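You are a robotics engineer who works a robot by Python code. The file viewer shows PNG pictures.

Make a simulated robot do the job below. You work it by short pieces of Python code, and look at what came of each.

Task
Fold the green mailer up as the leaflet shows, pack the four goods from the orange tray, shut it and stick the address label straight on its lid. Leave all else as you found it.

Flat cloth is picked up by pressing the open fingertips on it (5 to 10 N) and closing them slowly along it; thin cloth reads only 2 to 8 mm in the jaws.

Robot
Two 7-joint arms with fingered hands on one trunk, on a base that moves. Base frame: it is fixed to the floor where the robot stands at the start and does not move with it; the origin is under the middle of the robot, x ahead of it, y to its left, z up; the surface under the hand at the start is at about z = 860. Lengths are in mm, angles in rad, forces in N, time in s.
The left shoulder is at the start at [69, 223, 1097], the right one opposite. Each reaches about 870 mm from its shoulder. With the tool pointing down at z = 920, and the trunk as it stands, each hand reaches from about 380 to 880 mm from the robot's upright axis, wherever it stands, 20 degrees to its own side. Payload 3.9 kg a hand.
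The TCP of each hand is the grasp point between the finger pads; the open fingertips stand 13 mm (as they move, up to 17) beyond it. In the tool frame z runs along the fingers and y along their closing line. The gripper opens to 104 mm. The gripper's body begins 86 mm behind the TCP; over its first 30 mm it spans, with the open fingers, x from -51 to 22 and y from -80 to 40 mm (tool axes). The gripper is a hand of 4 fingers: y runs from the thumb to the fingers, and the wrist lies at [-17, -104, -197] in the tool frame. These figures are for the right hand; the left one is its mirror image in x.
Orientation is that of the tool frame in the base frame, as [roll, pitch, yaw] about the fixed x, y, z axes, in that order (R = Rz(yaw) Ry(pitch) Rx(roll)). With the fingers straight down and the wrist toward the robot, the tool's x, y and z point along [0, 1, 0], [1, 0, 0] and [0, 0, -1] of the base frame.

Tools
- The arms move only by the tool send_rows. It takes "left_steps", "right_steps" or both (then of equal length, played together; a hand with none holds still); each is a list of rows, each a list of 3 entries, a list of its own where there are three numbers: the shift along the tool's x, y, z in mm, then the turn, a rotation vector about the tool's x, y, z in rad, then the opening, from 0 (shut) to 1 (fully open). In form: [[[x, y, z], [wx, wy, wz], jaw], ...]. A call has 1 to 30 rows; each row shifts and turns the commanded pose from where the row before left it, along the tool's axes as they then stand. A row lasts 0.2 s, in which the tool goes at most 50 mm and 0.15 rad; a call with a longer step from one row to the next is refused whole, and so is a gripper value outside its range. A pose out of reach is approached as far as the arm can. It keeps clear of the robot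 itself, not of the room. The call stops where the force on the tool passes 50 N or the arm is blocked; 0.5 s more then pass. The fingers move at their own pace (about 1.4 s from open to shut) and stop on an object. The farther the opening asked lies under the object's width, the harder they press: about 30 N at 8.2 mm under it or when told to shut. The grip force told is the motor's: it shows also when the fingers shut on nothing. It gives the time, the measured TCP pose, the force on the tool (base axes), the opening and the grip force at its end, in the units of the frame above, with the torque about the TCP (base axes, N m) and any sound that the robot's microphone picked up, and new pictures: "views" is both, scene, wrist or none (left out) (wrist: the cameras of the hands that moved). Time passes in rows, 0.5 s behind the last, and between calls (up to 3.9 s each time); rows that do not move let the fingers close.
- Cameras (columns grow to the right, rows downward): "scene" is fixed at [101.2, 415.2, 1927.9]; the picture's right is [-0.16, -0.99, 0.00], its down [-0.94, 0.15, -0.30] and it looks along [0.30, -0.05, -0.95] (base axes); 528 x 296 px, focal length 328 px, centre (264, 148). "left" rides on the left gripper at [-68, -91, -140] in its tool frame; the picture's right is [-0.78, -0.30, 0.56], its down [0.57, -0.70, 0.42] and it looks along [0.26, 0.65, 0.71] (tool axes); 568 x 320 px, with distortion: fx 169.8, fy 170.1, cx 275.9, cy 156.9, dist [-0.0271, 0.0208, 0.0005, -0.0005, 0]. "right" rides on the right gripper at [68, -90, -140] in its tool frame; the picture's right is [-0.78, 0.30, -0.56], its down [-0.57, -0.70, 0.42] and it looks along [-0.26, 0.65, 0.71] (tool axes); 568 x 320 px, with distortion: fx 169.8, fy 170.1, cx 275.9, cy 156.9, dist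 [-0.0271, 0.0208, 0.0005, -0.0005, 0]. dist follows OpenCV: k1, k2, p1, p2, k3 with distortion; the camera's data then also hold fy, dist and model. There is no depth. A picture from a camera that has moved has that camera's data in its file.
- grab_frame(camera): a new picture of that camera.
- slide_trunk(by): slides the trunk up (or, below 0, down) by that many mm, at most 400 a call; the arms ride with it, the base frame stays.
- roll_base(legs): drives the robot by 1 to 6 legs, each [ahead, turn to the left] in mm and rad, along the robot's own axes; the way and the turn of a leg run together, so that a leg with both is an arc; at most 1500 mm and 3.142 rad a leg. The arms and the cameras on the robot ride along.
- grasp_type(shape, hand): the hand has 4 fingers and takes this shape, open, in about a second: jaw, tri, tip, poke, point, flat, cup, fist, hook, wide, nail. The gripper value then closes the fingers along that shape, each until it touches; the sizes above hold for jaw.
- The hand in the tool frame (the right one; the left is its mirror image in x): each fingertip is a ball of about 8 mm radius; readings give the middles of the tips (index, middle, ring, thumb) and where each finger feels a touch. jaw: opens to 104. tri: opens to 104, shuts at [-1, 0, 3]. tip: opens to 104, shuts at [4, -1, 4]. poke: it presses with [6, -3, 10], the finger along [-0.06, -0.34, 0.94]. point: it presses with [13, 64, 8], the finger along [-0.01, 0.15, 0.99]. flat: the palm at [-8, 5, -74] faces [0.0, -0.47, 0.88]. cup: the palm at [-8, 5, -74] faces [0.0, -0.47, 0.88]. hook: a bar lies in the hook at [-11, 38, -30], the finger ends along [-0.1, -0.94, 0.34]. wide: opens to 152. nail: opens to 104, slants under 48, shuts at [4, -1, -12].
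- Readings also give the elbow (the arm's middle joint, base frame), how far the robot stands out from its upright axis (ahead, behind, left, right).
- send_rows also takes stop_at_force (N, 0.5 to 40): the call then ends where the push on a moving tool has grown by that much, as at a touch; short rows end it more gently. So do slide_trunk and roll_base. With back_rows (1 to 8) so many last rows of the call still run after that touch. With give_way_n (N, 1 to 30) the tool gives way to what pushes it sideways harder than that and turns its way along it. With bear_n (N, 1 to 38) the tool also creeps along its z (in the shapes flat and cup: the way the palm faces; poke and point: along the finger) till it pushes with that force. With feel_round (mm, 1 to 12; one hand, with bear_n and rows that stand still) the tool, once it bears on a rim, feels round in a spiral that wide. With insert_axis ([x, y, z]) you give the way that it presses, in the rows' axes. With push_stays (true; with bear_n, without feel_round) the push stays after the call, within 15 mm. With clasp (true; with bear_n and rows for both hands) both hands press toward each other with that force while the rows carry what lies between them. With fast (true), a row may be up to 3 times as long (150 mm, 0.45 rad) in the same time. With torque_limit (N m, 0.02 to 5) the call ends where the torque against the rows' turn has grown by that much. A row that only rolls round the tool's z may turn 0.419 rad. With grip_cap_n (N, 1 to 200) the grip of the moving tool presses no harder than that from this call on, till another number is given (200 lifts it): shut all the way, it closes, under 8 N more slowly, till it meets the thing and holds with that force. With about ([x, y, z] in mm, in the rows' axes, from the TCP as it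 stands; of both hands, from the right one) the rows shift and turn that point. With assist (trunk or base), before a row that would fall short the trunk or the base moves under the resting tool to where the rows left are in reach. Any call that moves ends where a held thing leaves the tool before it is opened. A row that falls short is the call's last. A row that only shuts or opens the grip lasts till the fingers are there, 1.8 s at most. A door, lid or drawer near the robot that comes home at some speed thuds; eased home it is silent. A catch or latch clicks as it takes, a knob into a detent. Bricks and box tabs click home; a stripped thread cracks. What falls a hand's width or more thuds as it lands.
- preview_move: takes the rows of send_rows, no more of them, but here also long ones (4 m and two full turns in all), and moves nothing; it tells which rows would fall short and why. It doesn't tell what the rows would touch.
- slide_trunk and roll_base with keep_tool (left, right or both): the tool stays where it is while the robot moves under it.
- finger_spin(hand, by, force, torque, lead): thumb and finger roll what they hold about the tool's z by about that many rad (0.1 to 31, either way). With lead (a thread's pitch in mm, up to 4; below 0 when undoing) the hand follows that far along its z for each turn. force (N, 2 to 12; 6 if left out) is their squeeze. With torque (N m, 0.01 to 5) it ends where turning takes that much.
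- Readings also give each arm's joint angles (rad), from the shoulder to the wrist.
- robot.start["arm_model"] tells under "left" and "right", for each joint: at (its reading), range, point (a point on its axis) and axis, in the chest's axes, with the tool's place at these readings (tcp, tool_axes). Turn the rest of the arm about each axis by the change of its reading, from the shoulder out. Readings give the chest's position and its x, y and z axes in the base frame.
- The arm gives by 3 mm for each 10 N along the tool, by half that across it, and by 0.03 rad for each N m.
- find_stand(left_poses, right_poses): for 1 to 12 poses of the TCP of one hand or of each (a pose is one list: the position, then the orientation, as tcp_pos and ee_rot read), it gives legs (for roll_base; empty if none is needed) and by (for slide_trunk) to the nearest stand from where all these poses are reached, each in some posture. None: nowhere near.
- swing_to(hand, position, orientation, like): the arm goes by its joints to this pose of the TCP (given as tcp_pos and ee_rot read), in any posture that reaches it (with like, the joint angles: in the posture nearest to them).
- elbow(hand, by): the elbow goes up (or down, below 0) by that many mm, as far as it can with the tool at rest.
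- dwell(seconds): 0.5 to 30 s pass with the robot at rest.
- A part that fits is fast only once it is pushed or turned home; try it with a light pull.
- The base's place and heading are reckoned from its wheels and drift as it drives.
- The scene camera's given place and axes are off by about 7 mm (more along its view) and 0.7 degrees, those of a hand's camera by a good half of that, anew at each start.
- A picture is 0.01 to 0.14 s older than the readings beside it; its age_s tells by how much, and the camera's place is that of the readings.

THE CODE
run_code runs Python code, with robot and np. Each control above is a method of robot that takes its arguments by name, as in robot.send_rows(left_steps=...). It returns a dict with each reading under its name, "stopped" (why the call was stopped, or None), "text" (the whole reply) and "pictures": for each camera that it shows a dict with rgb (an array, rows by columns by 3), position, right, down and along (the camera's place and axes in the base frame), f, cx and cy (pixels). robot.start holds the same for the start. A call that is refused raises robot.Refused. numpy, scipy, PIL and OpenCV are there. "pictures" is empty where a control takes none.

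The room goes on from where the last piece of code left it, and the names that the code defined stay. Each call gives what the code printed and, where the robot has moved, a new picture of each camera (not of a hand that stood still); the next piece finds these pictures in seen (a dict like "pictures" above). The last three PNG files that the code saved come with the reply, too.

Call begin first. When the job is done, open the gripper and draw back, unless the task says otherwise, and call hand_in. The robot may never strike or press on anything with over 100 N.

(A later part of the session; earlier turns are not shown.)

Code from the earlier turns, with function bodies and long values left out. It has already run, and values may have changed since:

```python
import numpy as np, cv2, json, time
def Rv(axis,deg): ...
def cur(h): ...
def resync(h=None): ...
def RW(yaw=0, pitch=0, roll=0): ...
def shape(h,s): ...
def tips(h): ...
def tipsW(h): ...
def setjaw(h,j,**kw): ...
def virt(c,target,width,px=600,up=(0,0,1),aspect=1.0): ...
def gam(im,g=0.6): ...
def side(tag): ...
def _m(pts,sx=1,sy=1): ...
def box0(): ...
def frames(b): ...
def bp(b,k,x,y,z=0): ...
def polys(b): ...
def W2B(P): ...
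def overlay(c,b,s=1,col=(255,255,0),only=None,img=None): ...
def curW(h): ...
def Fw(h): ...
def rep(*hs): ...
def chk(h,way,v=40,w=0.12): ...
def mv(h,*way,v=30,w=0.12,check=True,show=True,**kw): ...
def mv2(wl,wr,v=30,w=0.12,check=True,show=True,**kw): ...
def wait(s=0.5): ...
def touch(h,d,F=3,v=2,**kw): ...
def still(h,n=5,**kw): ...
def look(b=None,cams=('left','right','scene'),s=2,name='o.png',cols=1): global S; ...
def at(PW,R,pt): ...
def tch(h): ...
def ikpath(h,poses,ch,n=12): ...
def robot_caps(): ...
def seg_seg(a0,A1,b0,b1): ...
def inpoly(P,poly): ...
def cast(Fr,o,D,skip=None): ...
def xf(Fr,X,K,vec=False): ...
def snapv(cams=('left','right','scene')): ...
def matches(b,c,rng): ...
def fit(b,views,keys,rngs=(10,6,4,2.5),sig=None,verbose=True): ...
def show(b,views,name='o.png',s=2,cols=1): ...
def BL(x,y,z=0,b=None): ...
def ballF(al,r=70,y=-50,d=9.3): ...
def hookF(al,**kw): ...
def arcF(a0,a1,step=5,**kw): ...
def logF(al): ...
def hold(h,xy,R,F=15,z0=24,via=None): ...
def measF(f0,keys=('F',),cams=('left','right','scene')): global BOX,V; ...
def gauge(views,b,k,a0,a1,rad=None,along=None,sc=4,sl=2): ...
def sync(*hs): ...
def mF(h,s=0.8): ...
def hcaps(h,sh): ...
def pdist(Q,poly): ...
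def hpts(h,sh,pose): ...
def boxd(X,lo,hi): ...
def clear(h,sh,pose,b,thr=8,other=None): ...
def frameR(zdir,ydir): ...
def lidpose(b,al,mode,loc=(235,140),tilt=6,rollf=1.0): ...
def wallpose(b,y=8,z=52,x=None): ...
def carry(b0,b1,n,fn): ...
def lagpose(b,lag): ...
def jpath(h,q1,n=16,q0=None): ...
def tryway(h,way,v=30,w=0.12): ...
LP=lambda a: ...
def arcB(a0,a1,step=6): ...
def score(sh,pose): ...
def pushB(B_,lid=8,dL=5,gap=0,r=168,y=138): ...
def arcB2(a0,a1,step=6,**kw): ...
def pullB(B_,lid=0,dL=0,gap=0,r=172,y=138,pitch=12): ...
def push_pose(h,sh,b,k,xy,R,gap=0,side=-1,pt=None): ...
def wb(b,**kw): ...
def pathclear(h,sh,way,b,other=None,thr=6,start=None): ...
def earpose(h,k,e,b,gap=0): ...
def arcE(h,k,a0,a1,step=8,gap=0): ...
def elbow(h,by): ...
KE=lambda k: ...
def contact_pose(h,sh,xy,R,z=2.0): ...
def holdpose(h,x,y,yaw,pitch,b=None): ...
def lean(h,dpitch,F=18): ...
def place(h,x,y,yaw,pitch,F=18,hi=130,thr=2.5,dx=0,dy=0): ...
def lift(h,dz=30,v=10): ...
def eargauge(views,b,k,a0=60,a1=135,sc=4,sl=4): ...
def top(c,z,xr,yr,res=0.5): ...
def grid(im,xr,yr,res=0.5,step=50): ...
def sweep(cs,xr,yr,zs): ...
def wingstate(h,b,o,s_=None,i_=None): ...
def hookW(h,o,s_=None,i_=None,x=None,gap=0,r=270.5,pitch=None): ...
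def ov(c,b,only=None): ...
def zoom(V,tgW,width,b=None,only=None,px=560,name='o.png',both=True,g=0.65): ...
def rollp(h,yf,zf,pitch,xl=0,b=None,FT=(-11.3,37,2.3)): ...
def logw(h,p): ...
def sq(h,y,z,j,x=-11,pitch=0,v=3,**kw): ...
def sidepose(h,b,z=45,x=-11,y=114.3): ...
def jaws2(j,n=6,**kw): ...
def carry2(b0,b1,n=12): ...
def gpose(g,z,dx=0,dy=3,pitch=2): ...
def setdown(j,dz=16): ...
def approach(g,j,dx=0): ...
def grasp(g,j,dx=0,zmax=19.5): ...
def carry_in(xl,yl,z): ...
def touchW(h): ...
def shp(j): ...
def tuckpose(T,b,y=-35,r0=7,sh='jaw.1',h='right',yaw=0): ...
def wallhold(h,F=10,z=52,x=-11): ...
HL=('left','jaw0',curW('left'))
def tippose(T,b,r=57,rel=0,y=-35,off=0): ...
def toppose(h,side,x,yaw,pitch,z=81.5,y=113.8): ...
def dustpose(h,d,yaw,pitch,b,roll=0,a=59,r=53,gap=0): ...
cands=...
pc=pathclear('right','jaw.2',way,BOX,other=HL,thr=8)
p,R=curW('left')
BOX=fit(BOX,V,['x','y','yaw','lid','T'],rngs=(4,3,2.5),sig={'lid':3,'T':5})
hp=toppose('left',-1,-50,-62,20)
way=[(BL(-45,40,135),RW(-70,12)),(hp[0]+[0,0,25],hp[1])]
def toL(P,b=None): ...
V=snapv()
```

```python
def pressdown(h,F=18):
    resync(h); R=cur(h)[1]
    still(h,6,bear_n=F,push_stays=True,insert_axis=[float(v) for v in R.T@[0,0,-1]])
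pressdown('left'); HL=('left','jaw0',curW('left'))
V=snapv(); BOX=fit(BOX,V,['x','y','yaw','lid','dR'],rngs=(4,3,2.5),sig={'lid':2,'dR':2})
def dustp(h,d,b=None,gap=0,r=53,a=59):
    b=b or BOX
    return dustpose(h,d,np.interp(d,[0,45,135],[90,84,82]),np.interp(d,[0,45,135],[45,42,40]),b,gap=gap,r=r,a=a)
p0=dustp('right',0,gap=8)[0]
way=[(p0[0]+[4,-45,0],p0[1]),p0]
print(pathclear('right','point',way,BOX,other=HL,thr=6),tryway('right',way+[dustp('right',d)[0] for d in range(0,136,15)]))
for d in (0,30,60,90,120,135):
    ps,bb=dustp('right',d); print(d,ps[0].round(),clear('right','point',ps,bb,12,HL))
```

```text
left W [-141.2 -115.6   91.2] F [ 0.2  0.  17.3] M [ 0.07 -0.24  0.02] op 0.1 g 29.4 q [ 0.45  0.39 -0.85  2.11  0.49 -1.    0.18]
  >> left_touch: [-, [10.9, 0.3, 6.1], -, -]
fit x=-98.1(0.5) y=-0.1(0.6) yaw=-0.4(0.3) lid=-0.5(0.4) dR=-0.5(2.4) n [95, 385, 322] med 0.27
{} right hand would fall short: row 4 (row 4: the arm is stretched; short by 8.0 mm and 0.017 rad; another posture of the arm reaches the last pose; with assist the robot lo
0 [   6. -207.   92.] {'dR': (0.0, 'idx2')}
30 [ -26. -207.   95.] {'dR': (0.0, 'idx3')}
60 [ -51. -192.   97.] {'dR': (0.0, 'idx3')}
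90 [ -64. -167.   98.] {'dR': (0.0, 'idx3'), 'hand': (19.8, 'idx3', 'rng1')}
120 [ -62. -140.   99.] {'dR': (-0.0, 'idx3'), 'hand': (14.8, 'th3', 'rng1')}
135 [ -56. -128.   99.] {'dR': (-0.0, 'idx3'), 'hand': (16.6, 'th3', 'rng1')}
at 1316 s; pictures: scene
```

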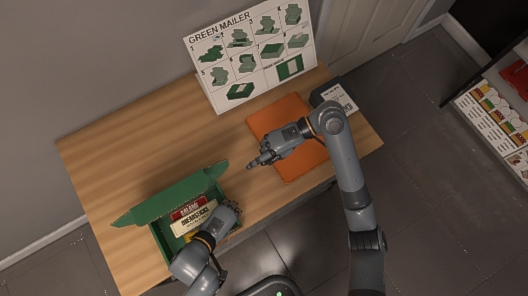

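```python
def dustp(h,d,b=None,gap=0,r=53,a=59):
    b=b or BOX
    return dustpose(h,d,np.interp(d,[0,45,135],[80,80,82]),np.interp(d,[0,45,135],[36,38,38]),b,gap=gap,r=r,a=a)
p0=dustp('right',0,gap=7)[0]
way=[(p0[0]+[0,-35,10],p0[1]),p0]
pc=pathclear('right','point',way,BOX,other=HL,thr=4); t_=tryway('right',way+[dustp('right',d)[0] for d in range(0,136,15)]); print(pc,t_)
if not pc and t_=='ok':
    mv('right',way[0],v=20,show=False); sync('right'); mv('right',way[1],v=8)
    for d in (0,10,20,30,45,60):
        mv('right',dustp('right',d)[0],v=6,show=False,check=False); logw('right',d)
        if np.linalg.norm(Fw('right'))>8: break
    V=snapv(); b=fit(wb(BOX,dR=d-12,lid=5),V,['x','y','yaw','lid','dR'],rngs=(8,5,3,2.5),sig={'lid':6,'dR':12})
    show(b,V,s=1,cols=2)
```

```text
{} ok
right W [   7.9 -213.7   99.5] F [ 0.5  0.2 -0.3] M [-0.01 -0.01  0.01] op 96.1 g 0.1 q [ 0.64  0.51  0.12  1.19  1.7  -1.63 -1.25]
  >> left_touch: [-, [11.6, 1.2, 5.9], -, -]
0 F [-0.4  0.6  0.2] other [ 0.4  0.9 17.3] None None 96.1
10 F [ 0.4  0.8 -0.3] other [ 1.9 -0.6 16.4] None [[20.9, 60.1, -17.3], None, None, None] 96.1
20 F [ 1.9  0.4 -0.6] other [ 0.   0.1 16.7] None [[21.0, 59.3, -17.1], None, None, None] 96.1
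30 F [ 2.3 -1.4 -0.3] other [ 0.5  0.7 17.7] None [[18.6, 62.7, -0.3], None, None, None] 0.0
45 F [ 3.5 -2.1 -0.6] other [-0.4  0.7 17.2] None [[17.8, 66.7, 6.3], None, None, None] 95.9
60 F [ 2.2 -2.5 -0.5] other [ 1.   0.9 17.5] None [[17.6, 68.8, 5.8], None, None, None] 0.2
fit x=-99.2(0.6) y=0.6(0.6) yaw=0.4(0.4) lid=12.1(0.4) dR=44.2(1.2) n [98, 392, 214] med 0.43
at 1326 s; pictures: scene, right, o.png
```

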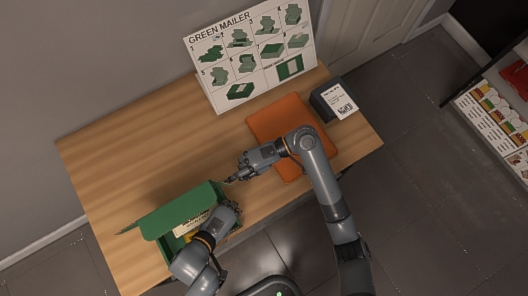

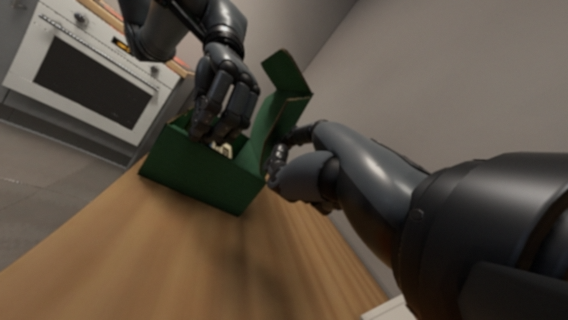

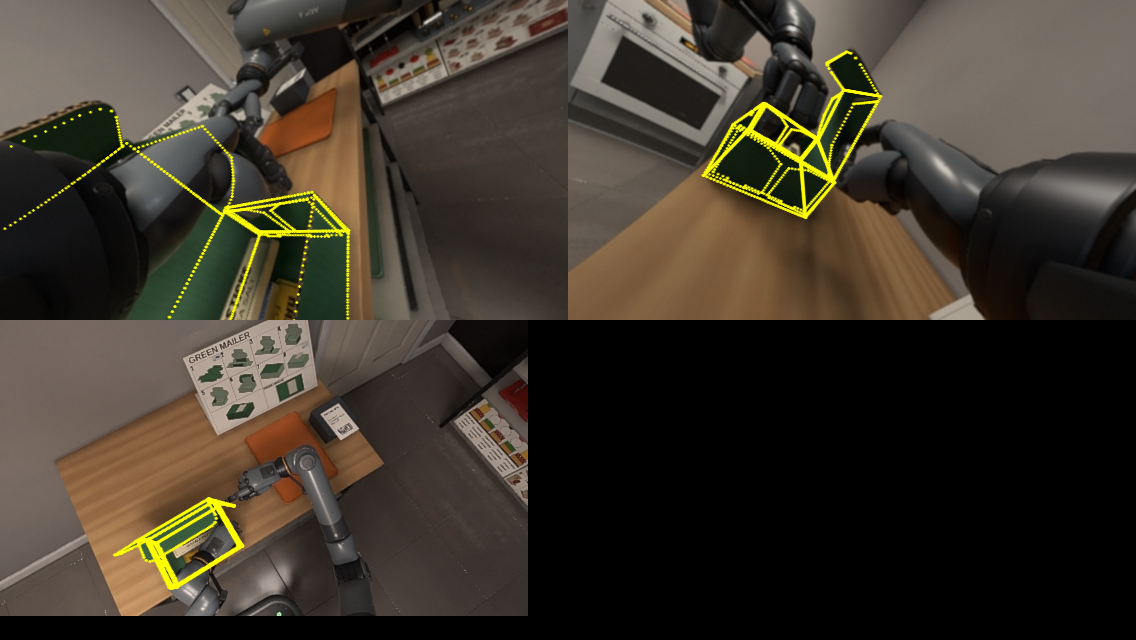

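```python
for d in (70,80,90,100,110):
    mv('right',dustp('right',d,r=51)[0],v=4,show=False,check=False); logw('right',d)
    if np.linalg.norm(Fw('right'))>8: break
V=snapv(); b=fit(wb(BOX,dR=d-4,lid=5),V,['x','y','yaw','lid','dR'],rngs=(8,5,3,2.5),sig={'lid':6,'dR':12})
vs=zoom(V,BL(50,-100,140),260,b,['dR','lid','T','B','oR'])
```

```text
70 F [ 0.6 -3.  -2. ] other [ 1.4 -0.1 17.1] None [[17.8, 69.6, 6.4], None, None, None] 0.2
80 F [ 0.5 -2.5 -0.2] other [ 1.2  0.7 17.2] None [[17.7, 67.7, 6.1], None, None, None] 96.0
90 F [ 0.5 -2.2  0.1] other [ 0.4  0.4 17.6] None [[17.8, 69.7, 6.8], None, None, None] 0.0
100 F [ 0.5 -2.8  0.2] other [ 0.8  1.4 17.6] None [[9.0, 71.1, 5.7], None, None, None] 0.0
110 F [ 0.1 -3.1 -0.2] other [ 0.3  1.3 17. ] None [[8.8, 68.8, 5.8], None, None, None] 95.6
fit x=-99.3(0.6) y=1.4(0.6) yaw=0.4(0.4) lid=7.0(0.4) dR=106.7(6.9) n [99, 266, 238] med 0.36
at 1331 s; pictures: scene, right, o.png
```

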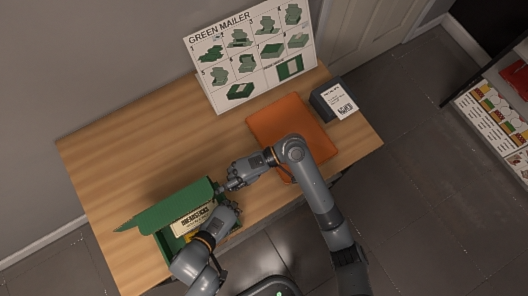

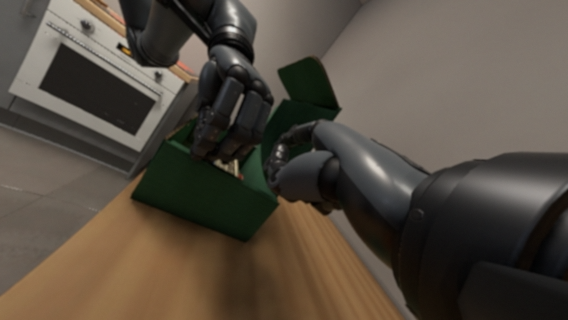

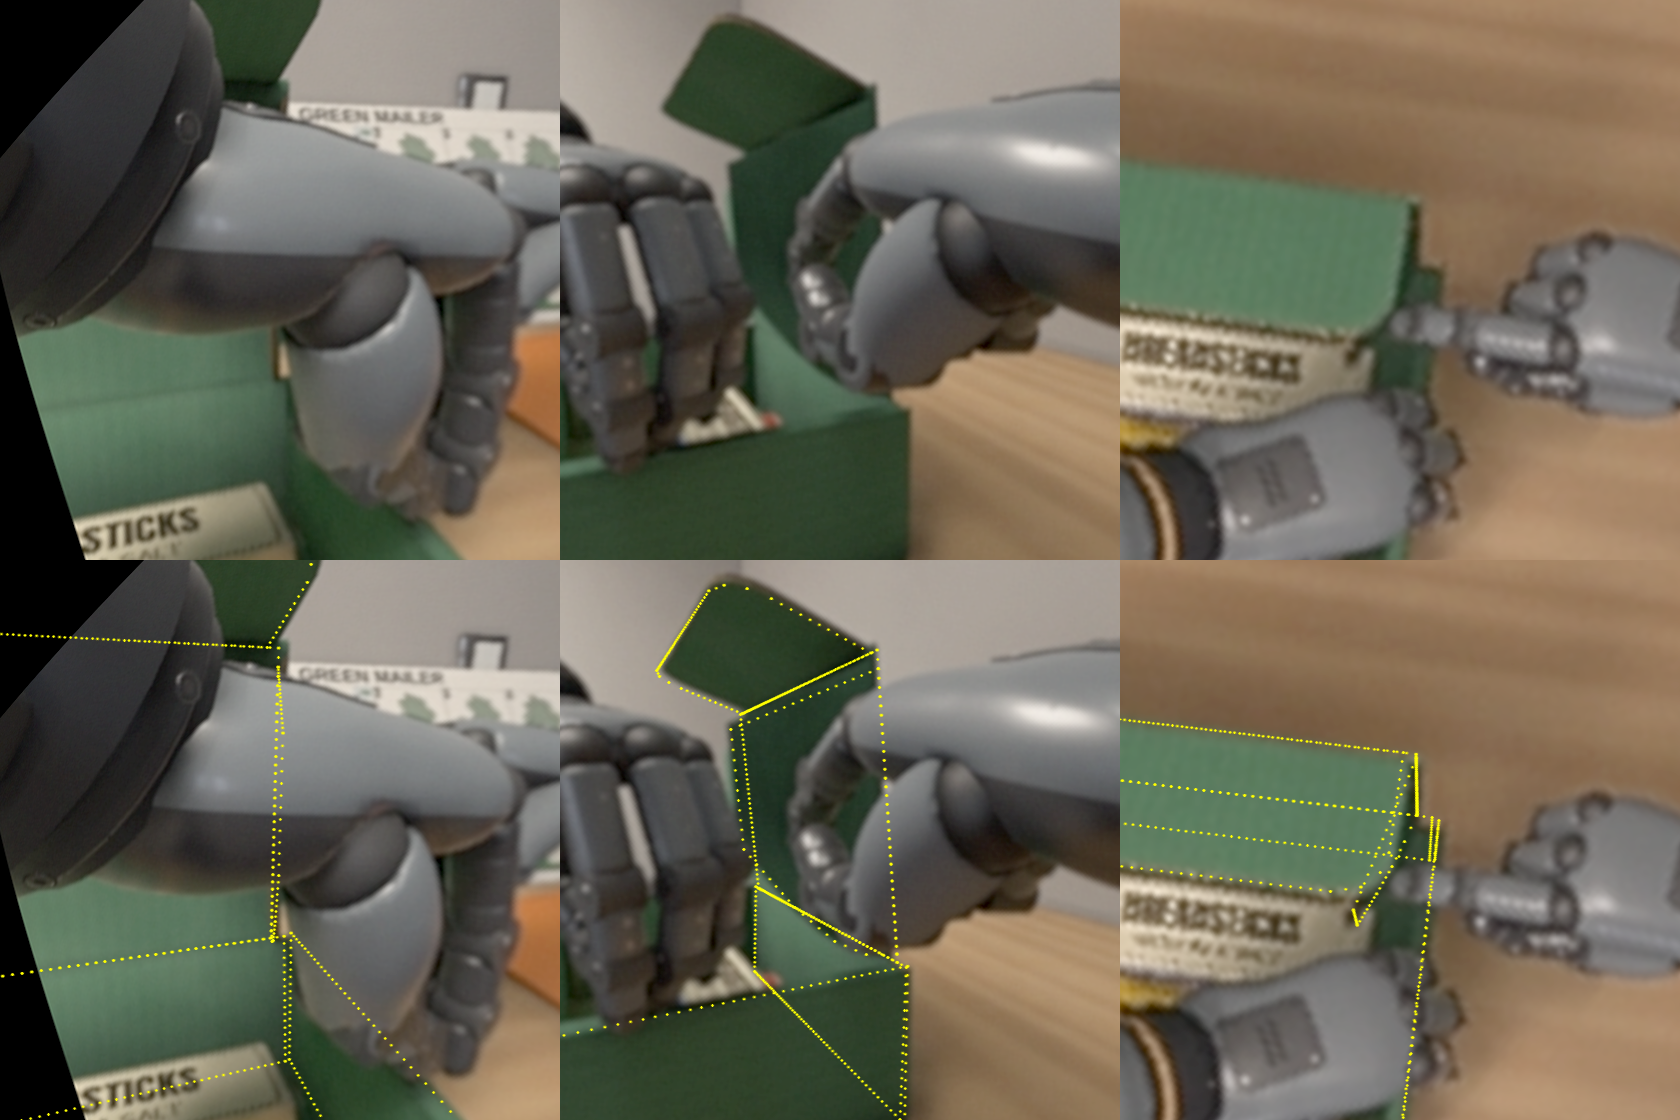

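```python
def dang(h,b):
    s=1 if h=='left' else -1; Rk,t=frames(b)['lid']; c=(tipsW(h)[0]-t)@Rk
    v=np.array([s*c[1]-107,c[2]]); rr=np.linalg.norm(v)
    return np.degrees(np.arctan2(v[1],v[0])+np.arcsin(9.0/rr)).round(1),rr.round(1),(c[0]-154.2).round(1)
print(dang('right',b))
for d in (118,125,131):
    mv('right',dustp('right',d,r=52)[0],v=3,show=False,check=False); logw('right',d)
    V=snapv(); b=fit(wb(b,dR=d-2),V,['x','y','yaw','lid','dR'],rngs=(5,3,2.5),sig={'lid':6,'dR':12,'x':2,'y':2,'yaw':1}); print(dang('right',b))
    if np.linalg.norm(Fw('right'))>6: break
vs=zoom(V,BL(50,-100,140),260,b,['dR','lid','T','B','oR'],both=False)
```

```text
(np.float64(106.0), np.float64(43.9), np.float64(65.2))
118 F [ 0.5 -2.9 -0.6] other [ 0.4  0.6 17.3] None [[9.3, 70.4, 6.5], None, None, None] 0.2
fit x=-99.3(0.5) y=1.1(0.5) yaw=0.3(0.3) lid=3.6(0.4) dR=108.3(14.3) n [99, 255, 248] med 0.34
(np.float64(117.5), np.float64(47.2), np.float64(63.7))
125 F [-0.6 -2.5  0.9] other [ 1.4  0.5 17.6] None [[8.4, 71.0, 4.3], None, None, None] 0.2
fit x=-99.0(0.5) y=0.7(0.4) yaw=0.3(0.3) lid=2.9(0.4) dR=122.5(8.2) n [97, 262, 244] med 0.31
(np.float64(123.2), np.float64(46.5), np.float64(64.0))
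131 F [-1.3 -2.9  0.8] other [ 1.3  1.  17.2] None [[10.0, 69.6, 5.8], None, None, None] 96.1
fit x=-99.1(0.6) y=1.0(0.5) yaw=0.5(0.4) lid=1.8(0.4) dR=128.9(3.3) n [101, 273, 243] med 0.40
(np.float64(127.1), np.float64(48.1), np.float64(60.8))
at 1334 s; pictures: scene, right, o.png
```

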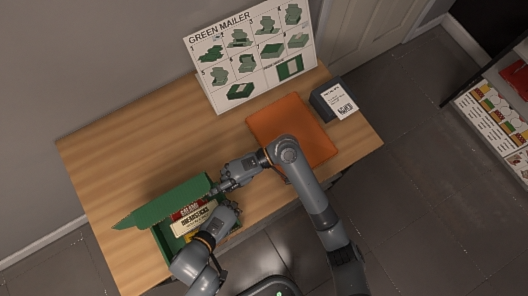

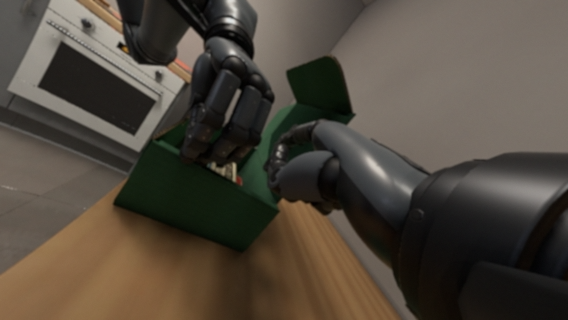

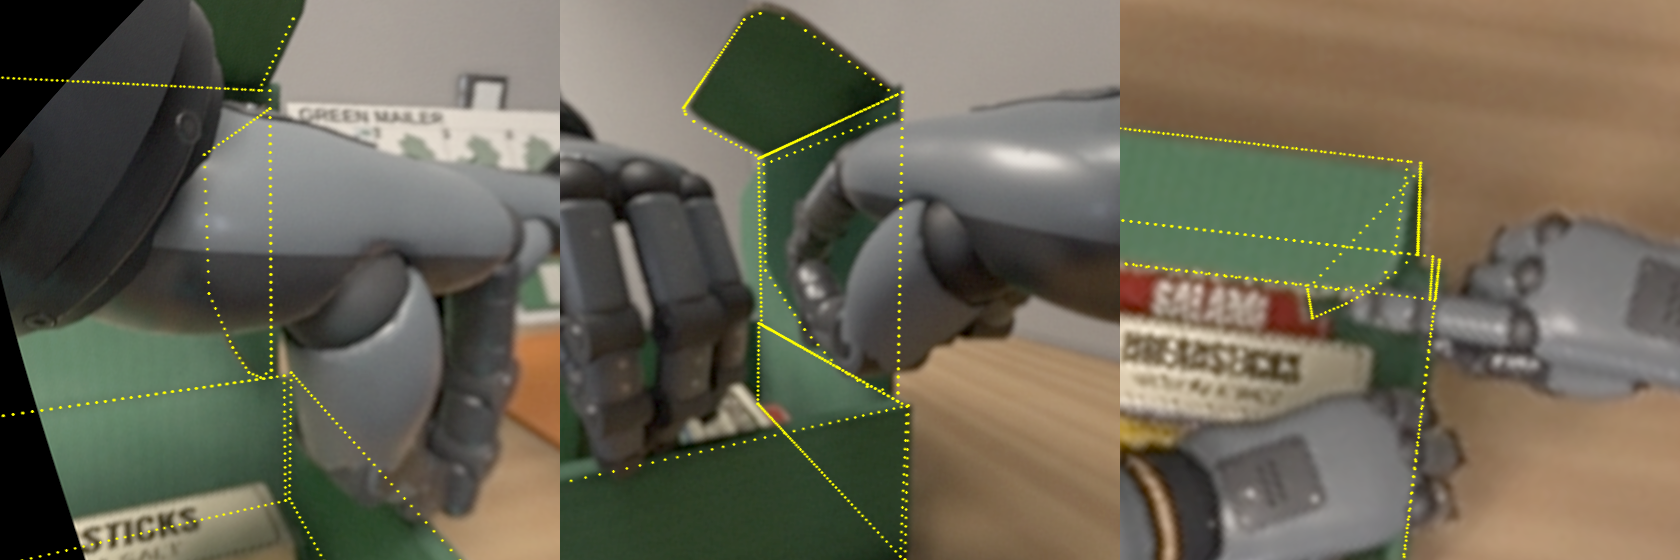

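```python
mv('right',dustp('right',136,r=52)[0],v=2,show=False,check=False); logw('right',136)
V=snapv(); b=fit(wb(b,dR=133),V,['lid','dR'],rngs=(5,3,2.5),sig={'lid':6,'dR':12}); print(dang('right',b))
mv('right',*[dustp('right',d,r=52)[0] for d in (125,110,95,80)],v=5,show=False,check=False); logw('right',80)
p,R=curW('right'); mv('right',(p+[0,-45,10],R),v=12)
V=snapv(); b=fit(wb(b,dR=91),V,['x','y','yaw','lid','dR','T'],rngs=(5,3,2.5),sig={'lid':6,'dR':12,'x':2,'y':2,'yaw':1})
vs=zoom(V,BL(50,-100,140),260,b,['dR','lid','T','B','oR'])
```

```text
136 F [-1.  -3.1 -0.2] other [ 0.6  0.6 17.2] None [[9.5, 69.1, 6.2], None, None, None] 0.0
fit lid=0.3(0.3) dR=133.8(3.6) n [101, 267, 254] med 0.34
(np.float64(133.0), np.float64(49.6), np.float64(59.7))
80 F [-0.1 -0.6 -0.7] other [ 1.   0.9 16.6] None None 0.0
right W [ -61.8 -222.4  111.6] F [ 0.5 -0.6 -0.8] M [ 0.    0.   -0.01] op 0.0 g 0.1 q [ 0.41  0.53  0.21  1.52  1.79 -1.66 -1.13]
  >> left_touch: [-, [11.4, 1.1, 6.1], -, -]
fit x=-99.1(0.5) y=0.8(0.6) yaw=0.2(0.3) lid=2.1(0.4) dR=96.7(3.6) T=70.6(2.1) n [95, 393, 287] med 0.31
at 1339 s; pictures: scene, right, o.png
```

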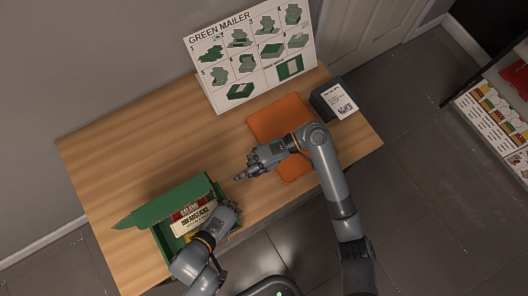

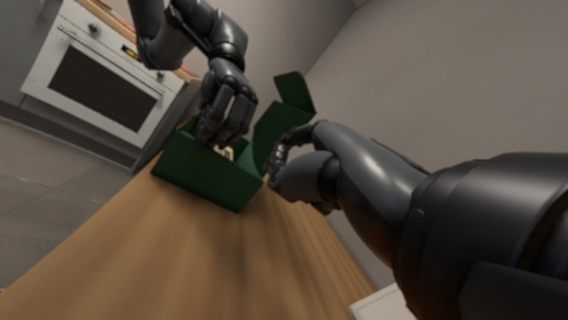

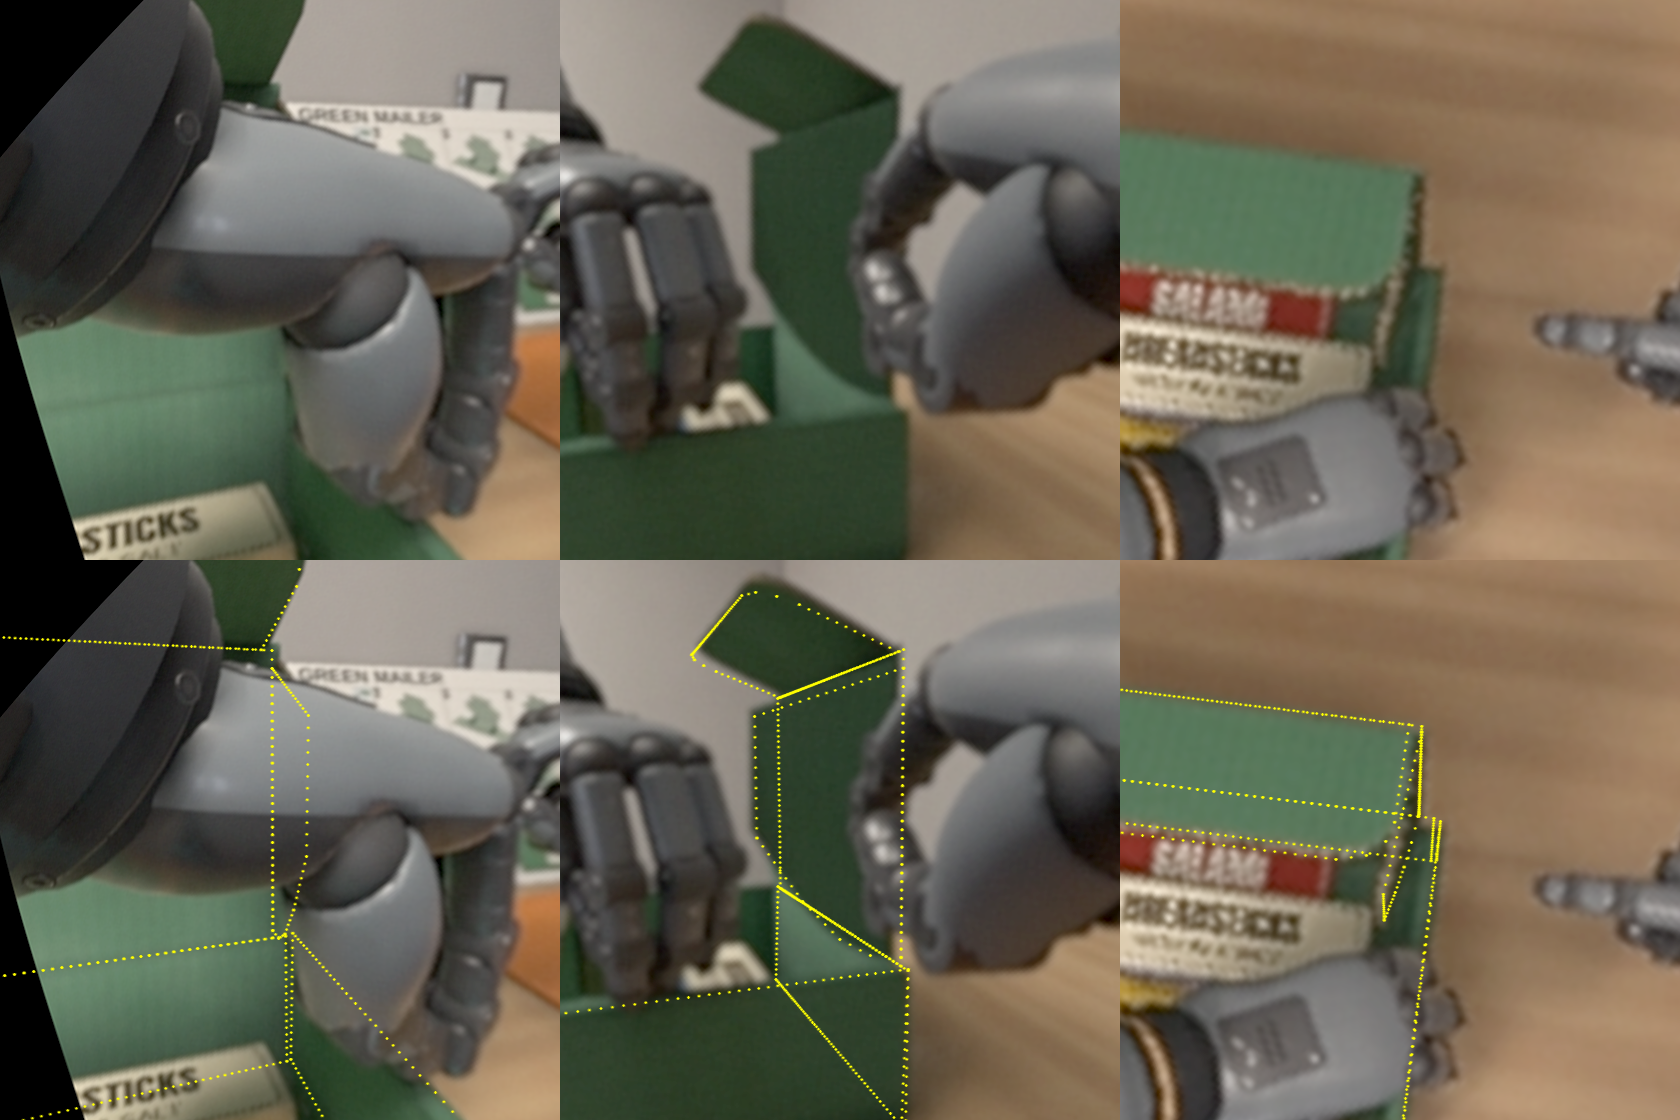

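```python
BOX=wb(b,T=68,dR=95.5)
lift('left',25)
HR=('right','point',curW('right'))
p,R=curW('left')
way=[(BL(-45,40,135),RW(-68,14)),(BL(-35,170,150),RW(-78,18)),(BL(25,262,150),RW(-80,30))]
pc=pathclear('left','jaw0',way,BOX,other=HR,thr=8); print(pc,tryway('left',way)); assert not pc
mv('left',*way,v=25)
shape('left','point'); shape('right','jaw'); setjaw('right',0.0,grip_cap_n=30); wait(0.5); sync()
V=snapv(); BOX=fit(BOX,V,['x','y','yaw','lid','T','dR','dL'],rngs=(4,3,2.5),sig={'lid':3,'T':5,'dR':4,'dL':3})
hp=toppose('right',1,-50,62,20)
way=[(BL(-42,-130,135),RW(70,15)),(BL(-45,-20,130),RW(64,18)),(hp[0]+[0,0,25],hp[1])]
print(pathclear('right','jaw0',way,BOX,other=('left','point',curW('left')),thr=10),tryway('right',way+[hp]))
```

```text
{'dR': (6.6, 'rng1', [-141.0, -100.0, 117.0])} ok
Traceback (most recent call last):
  File "code192", line 6, in <module>
    pc=pathclear('left','jaw0',way,BOX,other=HR,thr=8); print(pc,tryway('left',way)); assert not pc
                                                                                             ^^^^^^
AssertionError
at 1341 s; pictures: scene, left
```

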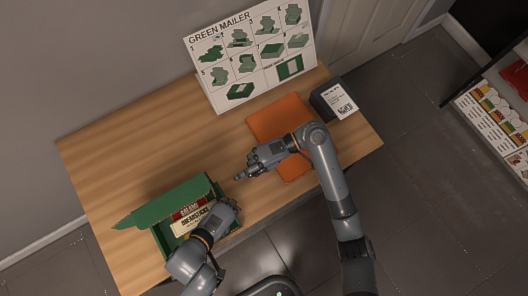

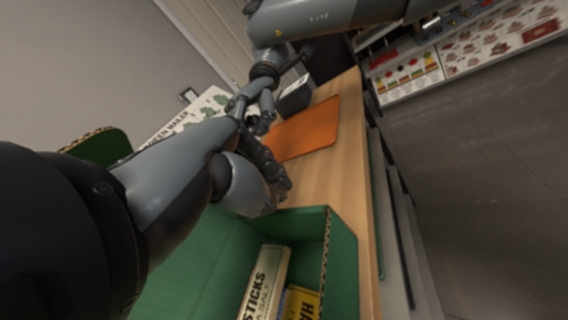

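```python
way=[(p+[-10,5,0],R),(BL(-50,40,130),RW(-68,14)),(BL(-35,170,150),RW(-78,18)),(BL(25,262,150),RW(-80,30))]
pc=pathclear('left','jaw0',way,BOX,other=HR,thr=6); print(pc,tryway('left',way)); assert not pc
mv('left',*way,v=25)
shape('left','point'); shape('right','jaw'); setjaw('right',0.0,grip_cap_n=30); wait(0.5); sync()
V=snapv(); BOX=fit(BOX,V,['x','y','yaw','lid','T','dR','dL'],rngs=(4,3,2.5),sig={'lid':3,'T':5,'dR':4,'dL':3})
hp=toppose('right',1,-50,62,20)
way=[(BL(-52,-180,125),RW(76,22)),(BL(-52,-110,125),RW(70,18)),(BL(-48,0,125),RW(64,18)),(hp[0]+[0,0,25],hp[1])]
print(pathclear('right','jaw0',way,BOX,other=('left','point',curW('left')),thr=10),tryway('right',way+[hp]))
```

```text
{} ok
left W [-74.9 263.9 147. ] F [-0.4  0.5 -0.2] M [-0.01  0.01 -0.03] op 0.1 g 30.0 q [ 0.24  0.86  0.16  1.77  1.96 -1.48 -0.99]
fit x=-97.9(0.5) y=0.3(0.7) yaw=-0.2(0.2) lid=2.8(0.4) T=66.1(0.9) dR=94.9(5.2) dL=3.2(1.8) n [593, 571, 392] med 0.43
{} ok
at 1355 s; pictures: scene, left
```

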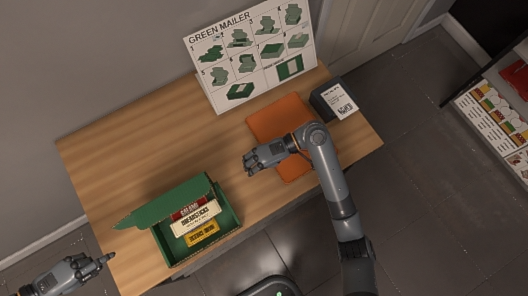

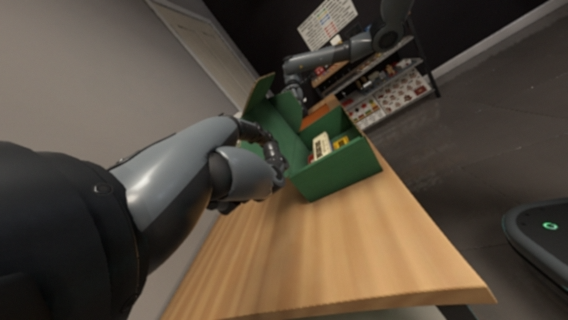

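```python
mv('right',*way,v=22); sync('right')
mv('right',(hp[0]+[0,0,4],hp[1]),v=6,show=False)
r=mv('right',(hp[0]-[0,0,10],hp[1]),v=1.2,stop_at_force=3,check=False)
print([toL(t_).round(1) for t_ in tipsW('right')])
assert r['stopped']
pressdown('right'); HR=('right','jaw0',curW('right'))
V=snapv(); BOX=fit(wb(BOX,dL=0),V,['x','y','yaw','lid','dL'],rngs=(4,3,2.5),sig={'lid':2,'dL':2})
p0=dustp('left',0,gap=7)[0]
way=[(p0[0]+[0,35,10],p0[1]),p0]
pc=pathclear('left','point',way,BOX,other=HR,thr=4); t_=tryway('left',way+[dustp('left',d)[0] for d in range(0,136,15)]); print(pc,t_)
for d in (60,90,120,135):
    ps,bb=dustp('left',d); print(d,ps[0].round(),clear('left','point',ps,bb,12,HR))
```

```text
right W [-143.5  116.9  119.3] F [0.8 0.2 0. ] M [ 0.05 -0.04 -0.02] op 0.3 g 29.9 q [ 0.39  0.24 -0.7   2.16  0.58 -1.22 -0.03]
right W [-143.7  115.6   93.1] F [-0.3  0.6  0.4] M [-0.03  0.03  0.02] op 0.3 g 30.3 q [ 0.33  0.24 -0.72  2.13  0.55 -1.16 -0.06]
  stopped: stopped in row 8 (right hand): the force on the tool changed by as much as was asked; the commanded pose now lies on the row's line, as far along as the tool got
[array([-50.1, 122.3,  90.8]), array([-35. , 113. ,  91.5]), array([-18.3, 103.9,  93.5]), array([-46. , 114.5,  91.8])]
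right W [-144.4  115.8   91.7] F [ 0.8 -3.3 17.5] M [ 0.   -0.07  0.01] op 0.3 g 30.0 q [ 0.32  0.25 -0.73  2.13  0.55 -1.14 -0.08]
fit x=-96.9(0.6) y=1.5(0.8) yaw=-0.4(0.4) lid=3.4(0.4) dL=3.5(2.6) n [401, 96, 300] med 0.38
{} ok
60 [-55. 196.  97.] {'dL': (0.0, 'idx3')}
90 [-66. 170.  97.] {'dL': (-0.0, 'idx3'), 'hand': (21.0, 'idx3', 'rng1')}
120 [-63. 143.  97.] {'dL': (0.0, 'idx3'), 'hand': (16.2, 'th3', 'rng1')}
135 [-57. 130.  97.] {'dL': (0.0, 'idx3'), 'hand': (18.5, 'th3', 'rng1')}
at 1367 s; pictures: scene, right
```

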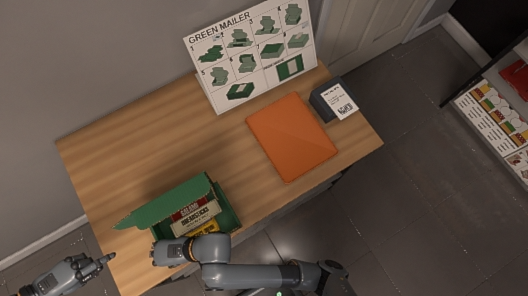

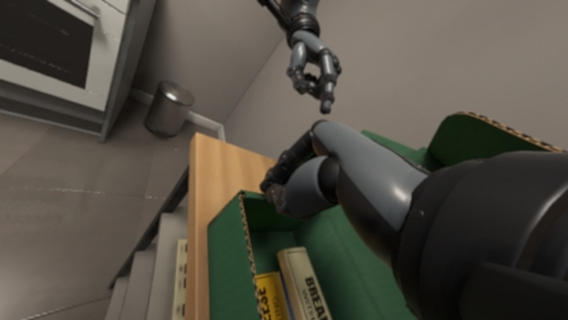

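```python
BN=wb(BOX,lid=1.5,dL=0)
def dp(d): return dustp('left',d,b=BN,r=np.interp(d,[0,45,90,135],[54,53,49,52]),a=56)[0]
mv('left',way[0],v=20,show=False); sync('left'); mv('left',way[1],v=8)
for d in (0,10,20,30,45,60,70,80):
    mv('left',dp(d),v=6,show=False,check=False); logw('left',d)
    if np.linalg.norm(Fw('left'))>7: break
V=snapv(); b=fit(wb(BOX,dL=d-12,lid=11),V,['x','y','yaw','lid','dL'],rngs=(8,5,3,2.5),sig={'lid':6,'dL':12,'x':2,'y':2,'yaw':1}); print(dang('left',b))
vs=zoom(V,BL(50,100,140),260,b,['dL','lid','T','B','oL'])
```

```text
left W [  7.2 214.3 101.7] F [ 0.2  0.8 -0.3] M [-0.04  0.02  0.02] op 0.1 g 0.0 q [ 0.5   0.67 -0.    1.39  1.87 -1.44 -1.18]
0 F [-0.4 -0.   0.1] other [-0.7 -2.9 16.8] None None 0.1
10 F [0.  0.9 0. ] other [-1.  -2.5 17.1] None [[-20.5, 58.7, -18.4], None, None, None] 0.1
20 F [ 1.9 -0.3 -0.6] other [-0.6 -2.4 16.9] None [[-21.1, 58.8, -16.4], None, None, None] 95.9
30 F [ 2.4  2.1 -0.9] other [-1.1 -3.  17. ] None [[-19.2, 61.8, 0.8], None, None, None] 0.0
45 F [ 2.8  1.8 -1.4] other [-0.9 -3.  17.9] None [[-17.9, 66.6, 6.1], None, None, None] 96.2
60 F [ 1.8  2.5 -1. ] other [-0.7 -2.9 17.8] None [[-17.9, 69.1, 5.8], None, None, None] 0.0
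70 F [ 1.1  3.1 -0.8] other [-1.3 -2.6 17.9] None [[-17.9, 72.9, 4.0], None, None, None] 0.0
80 F [0.9 2.3 1.4] other [ 0.1 -2.6 17. ] None [[-17.6, 69.9, 4.6], None, None, None] 95.9
fit x=-98.2(0.8) y=2.0(0.6) yaw=-0.5(0.4) lid=9.6(0.4) dL=82.5(2.6) n [351, 95, 256] med 0.37
(np.float64(76.2), np.float64(40.2), np.float64(67.5))
at 1378 s; pictures: scene, left, o.png
```

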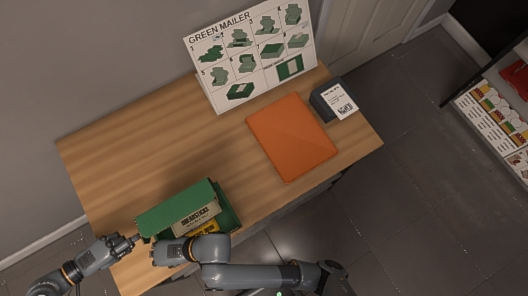

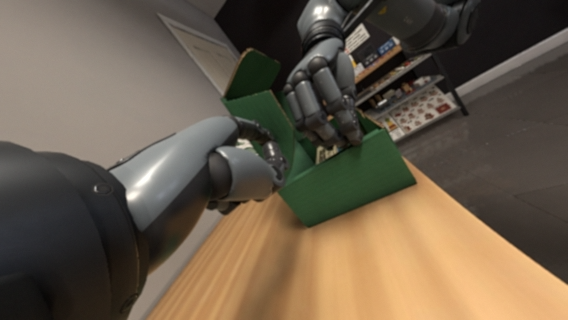

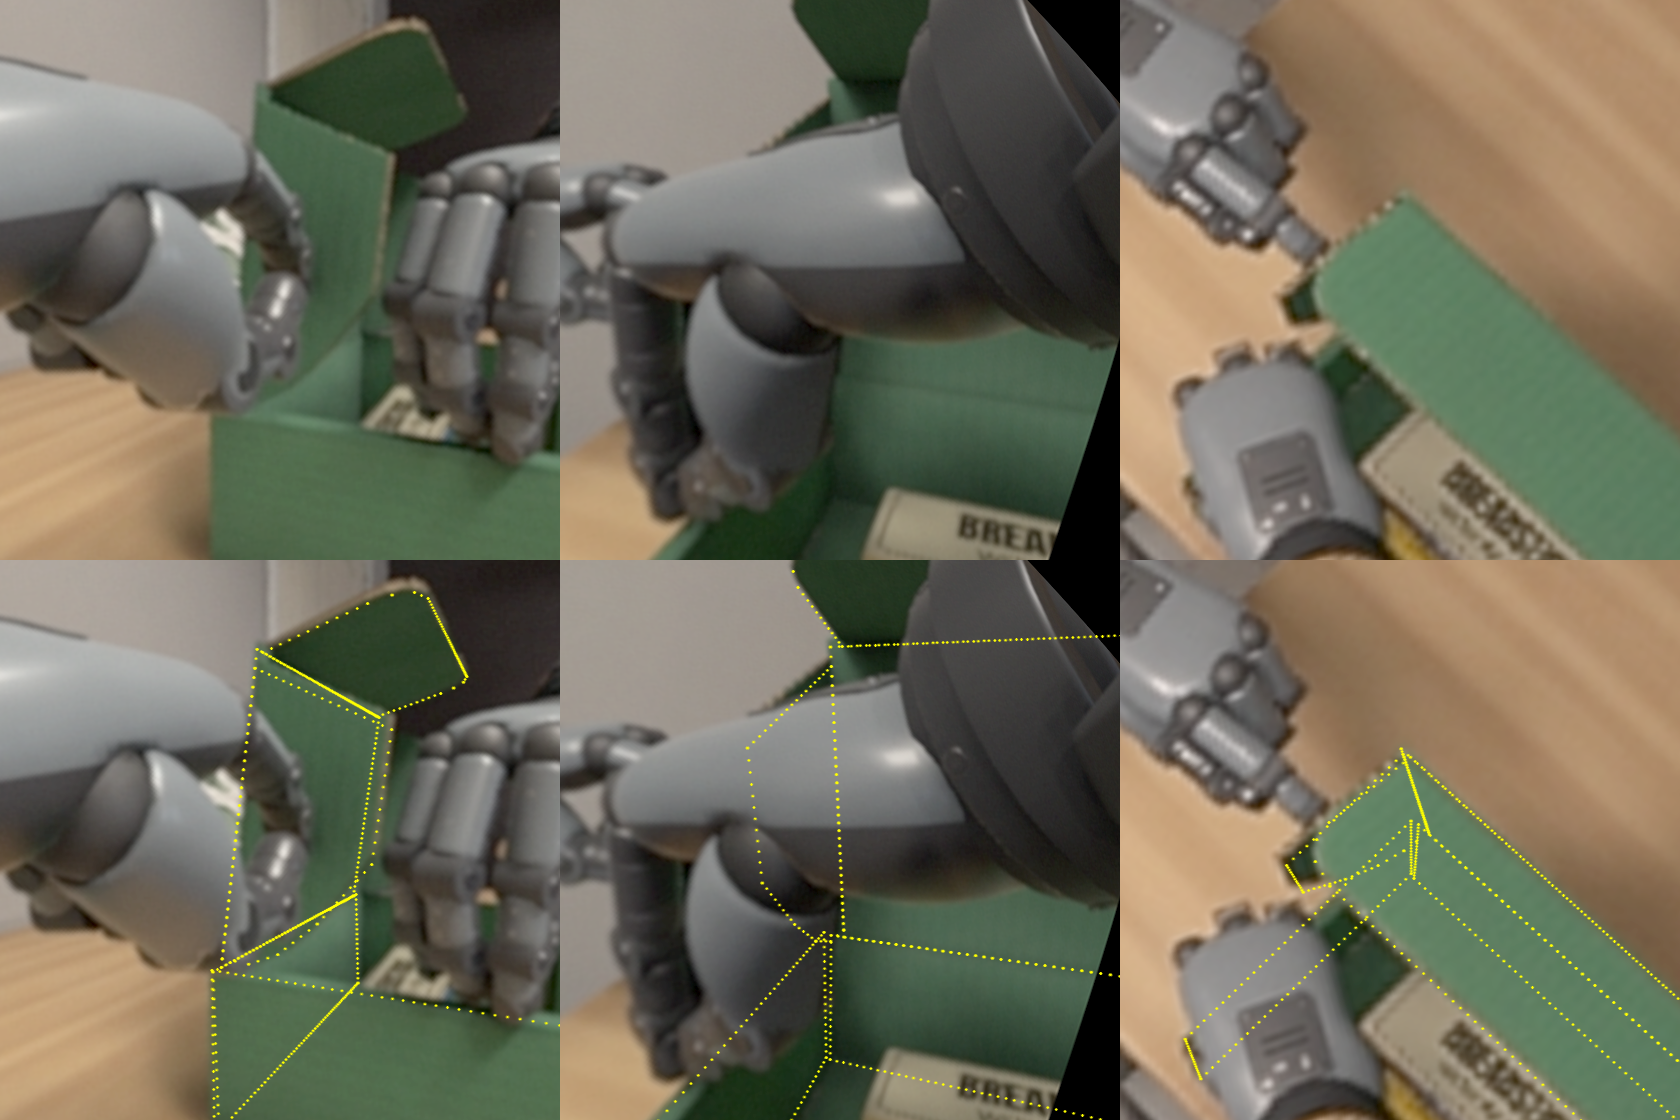

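```python
for d in (90,100,110,118,125,131):
    mv('left',dp(d),v=4,show=False,check=False); logw('left',d)
    if np.linalg.norm(Fw('left'))>6: break
V=snapv(); b=fit(wb(b,dL=d-2,lid=3),V,['x','y','yaw','lid','dL'],rngs=(6,4,3,2.5),sig={'lid':6,'dL':12,'x':2,'y':2,'yaw':1}); print(dang('left',b))
vs=zoom(V,BL(50,100,140),260,b,['dL','lid','T','B','oL'],both=False)
```

```text
90 F [0.8 2.4 1.3] other [-0.1 -3.  16.7] None [[-18.2, 67.3, 6.0], None, None, None] 95.9
100 F [1.1 2.8 0.7] other [-1.3 -2.5 17.2] None [[-9.6, 68.8, 6.6], None, None, None] 95.9
110 F [-0.1  2.2  0.2] other [-0.6 -3.2 16.9] None [[-9.2, 69.9, 5.1], None, None, None] 0.2
118 F [ 0.3  1.4 -0.3] other [-0.3 -2.8 17.7] None [[-9.3, 70.4, 5.6], None, None, None] 96.1
125 F [-1.   1.5  0.7] other [-0.1 -2.6 18. ] None [[-8.0, 68.1, 7.0], None, None, None] 96.1
131 F [-1.   3.1 -1.2] other [-0.  -2.9 17.6] None [[-8.7, 70.0, 5.3], None, None, None] 96.1
fit x=-97.3(0.6) y=1.4(0.4) yaw=-0.6(0.3) lid=2.4(0.4) dL=123.0(6.2) n [320, 95, 265] med 0.36
(np.float64(131.2), np.float64(50.0), np.float64(59.6))
at 1384 s; pictures: scene, left, o.png
```

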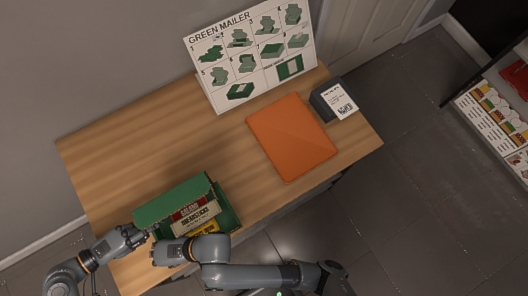

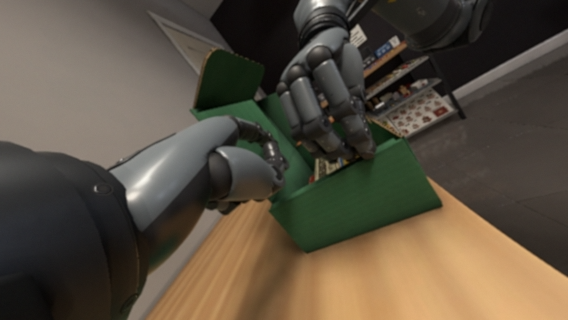

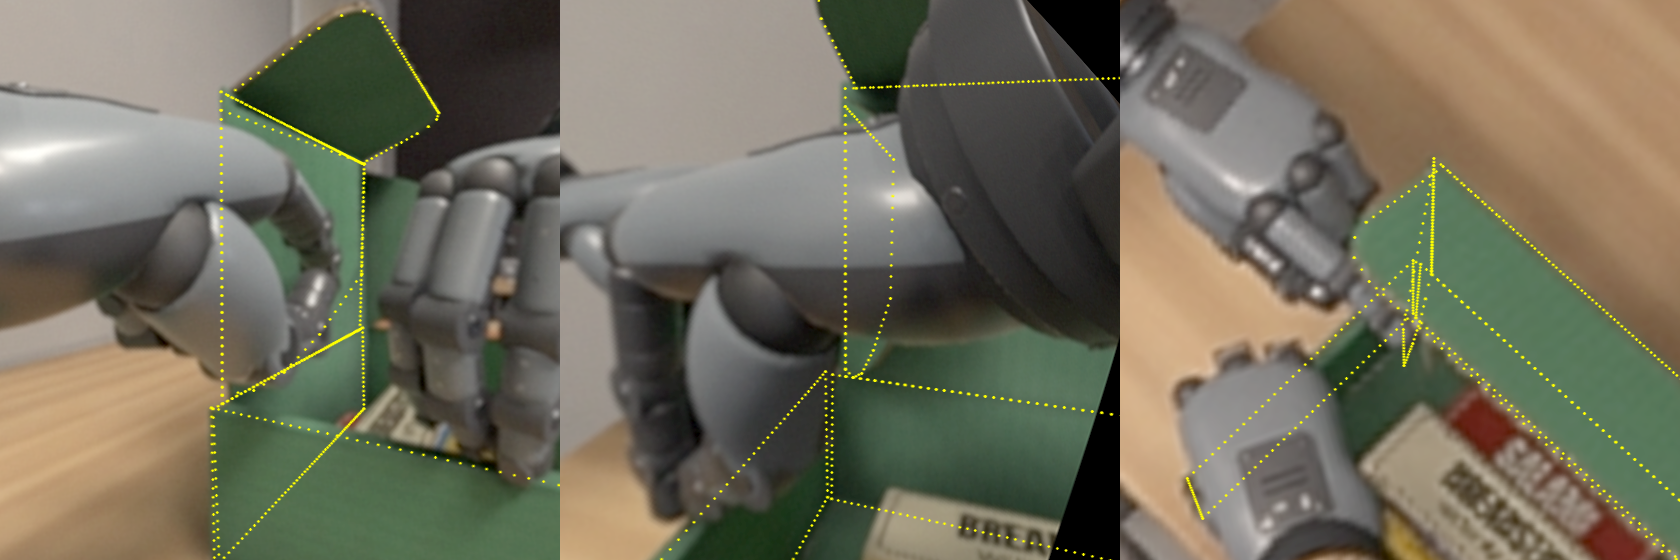

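```python
mv('left',dp(132.5),v=2,show=False,check=False)
mv('left',*[dp(d) for d in (122,108,95,80)],v=5,show=False,check=False); logw('left',80)
p,R=curW('left'); mv('left',(p+[-5,45,10],R),v=12)
V=snapv(); b=fit(wb(b,dL=93),V,['x','y','yaw','lid','dL','T'],rngs=(5,3,2.5),sig={'lid':6,'dL':12,'x':2,'y':2,'yaw':1})
vs=zoom(V,BL(50,100,140),260,b,['dL','lid','T','B','oL'])
```

```text
80 F [ 0.1 -0.3  0.2] other [-0.2 -2.  17.5] None None 0.0
left W [-63.6 221.9 108.2] F [-0.2  0.2 -0.3] M [ 0.04 -0.02 -0.02] op 0.0 g 0.0 q [ 0.25  0.71  0.1   1.68  1.95 -1.42 -1.12]
fit x=-97.3(0.7) y=2.2(0.8) yaw=-0.6(0.4) lid=3.2(0.4) dL=97.7(3.6) T=67.8(1.4) n [344, 97, 265] med 0.45
at 1389 s; pictures: scene, left, o.png
```

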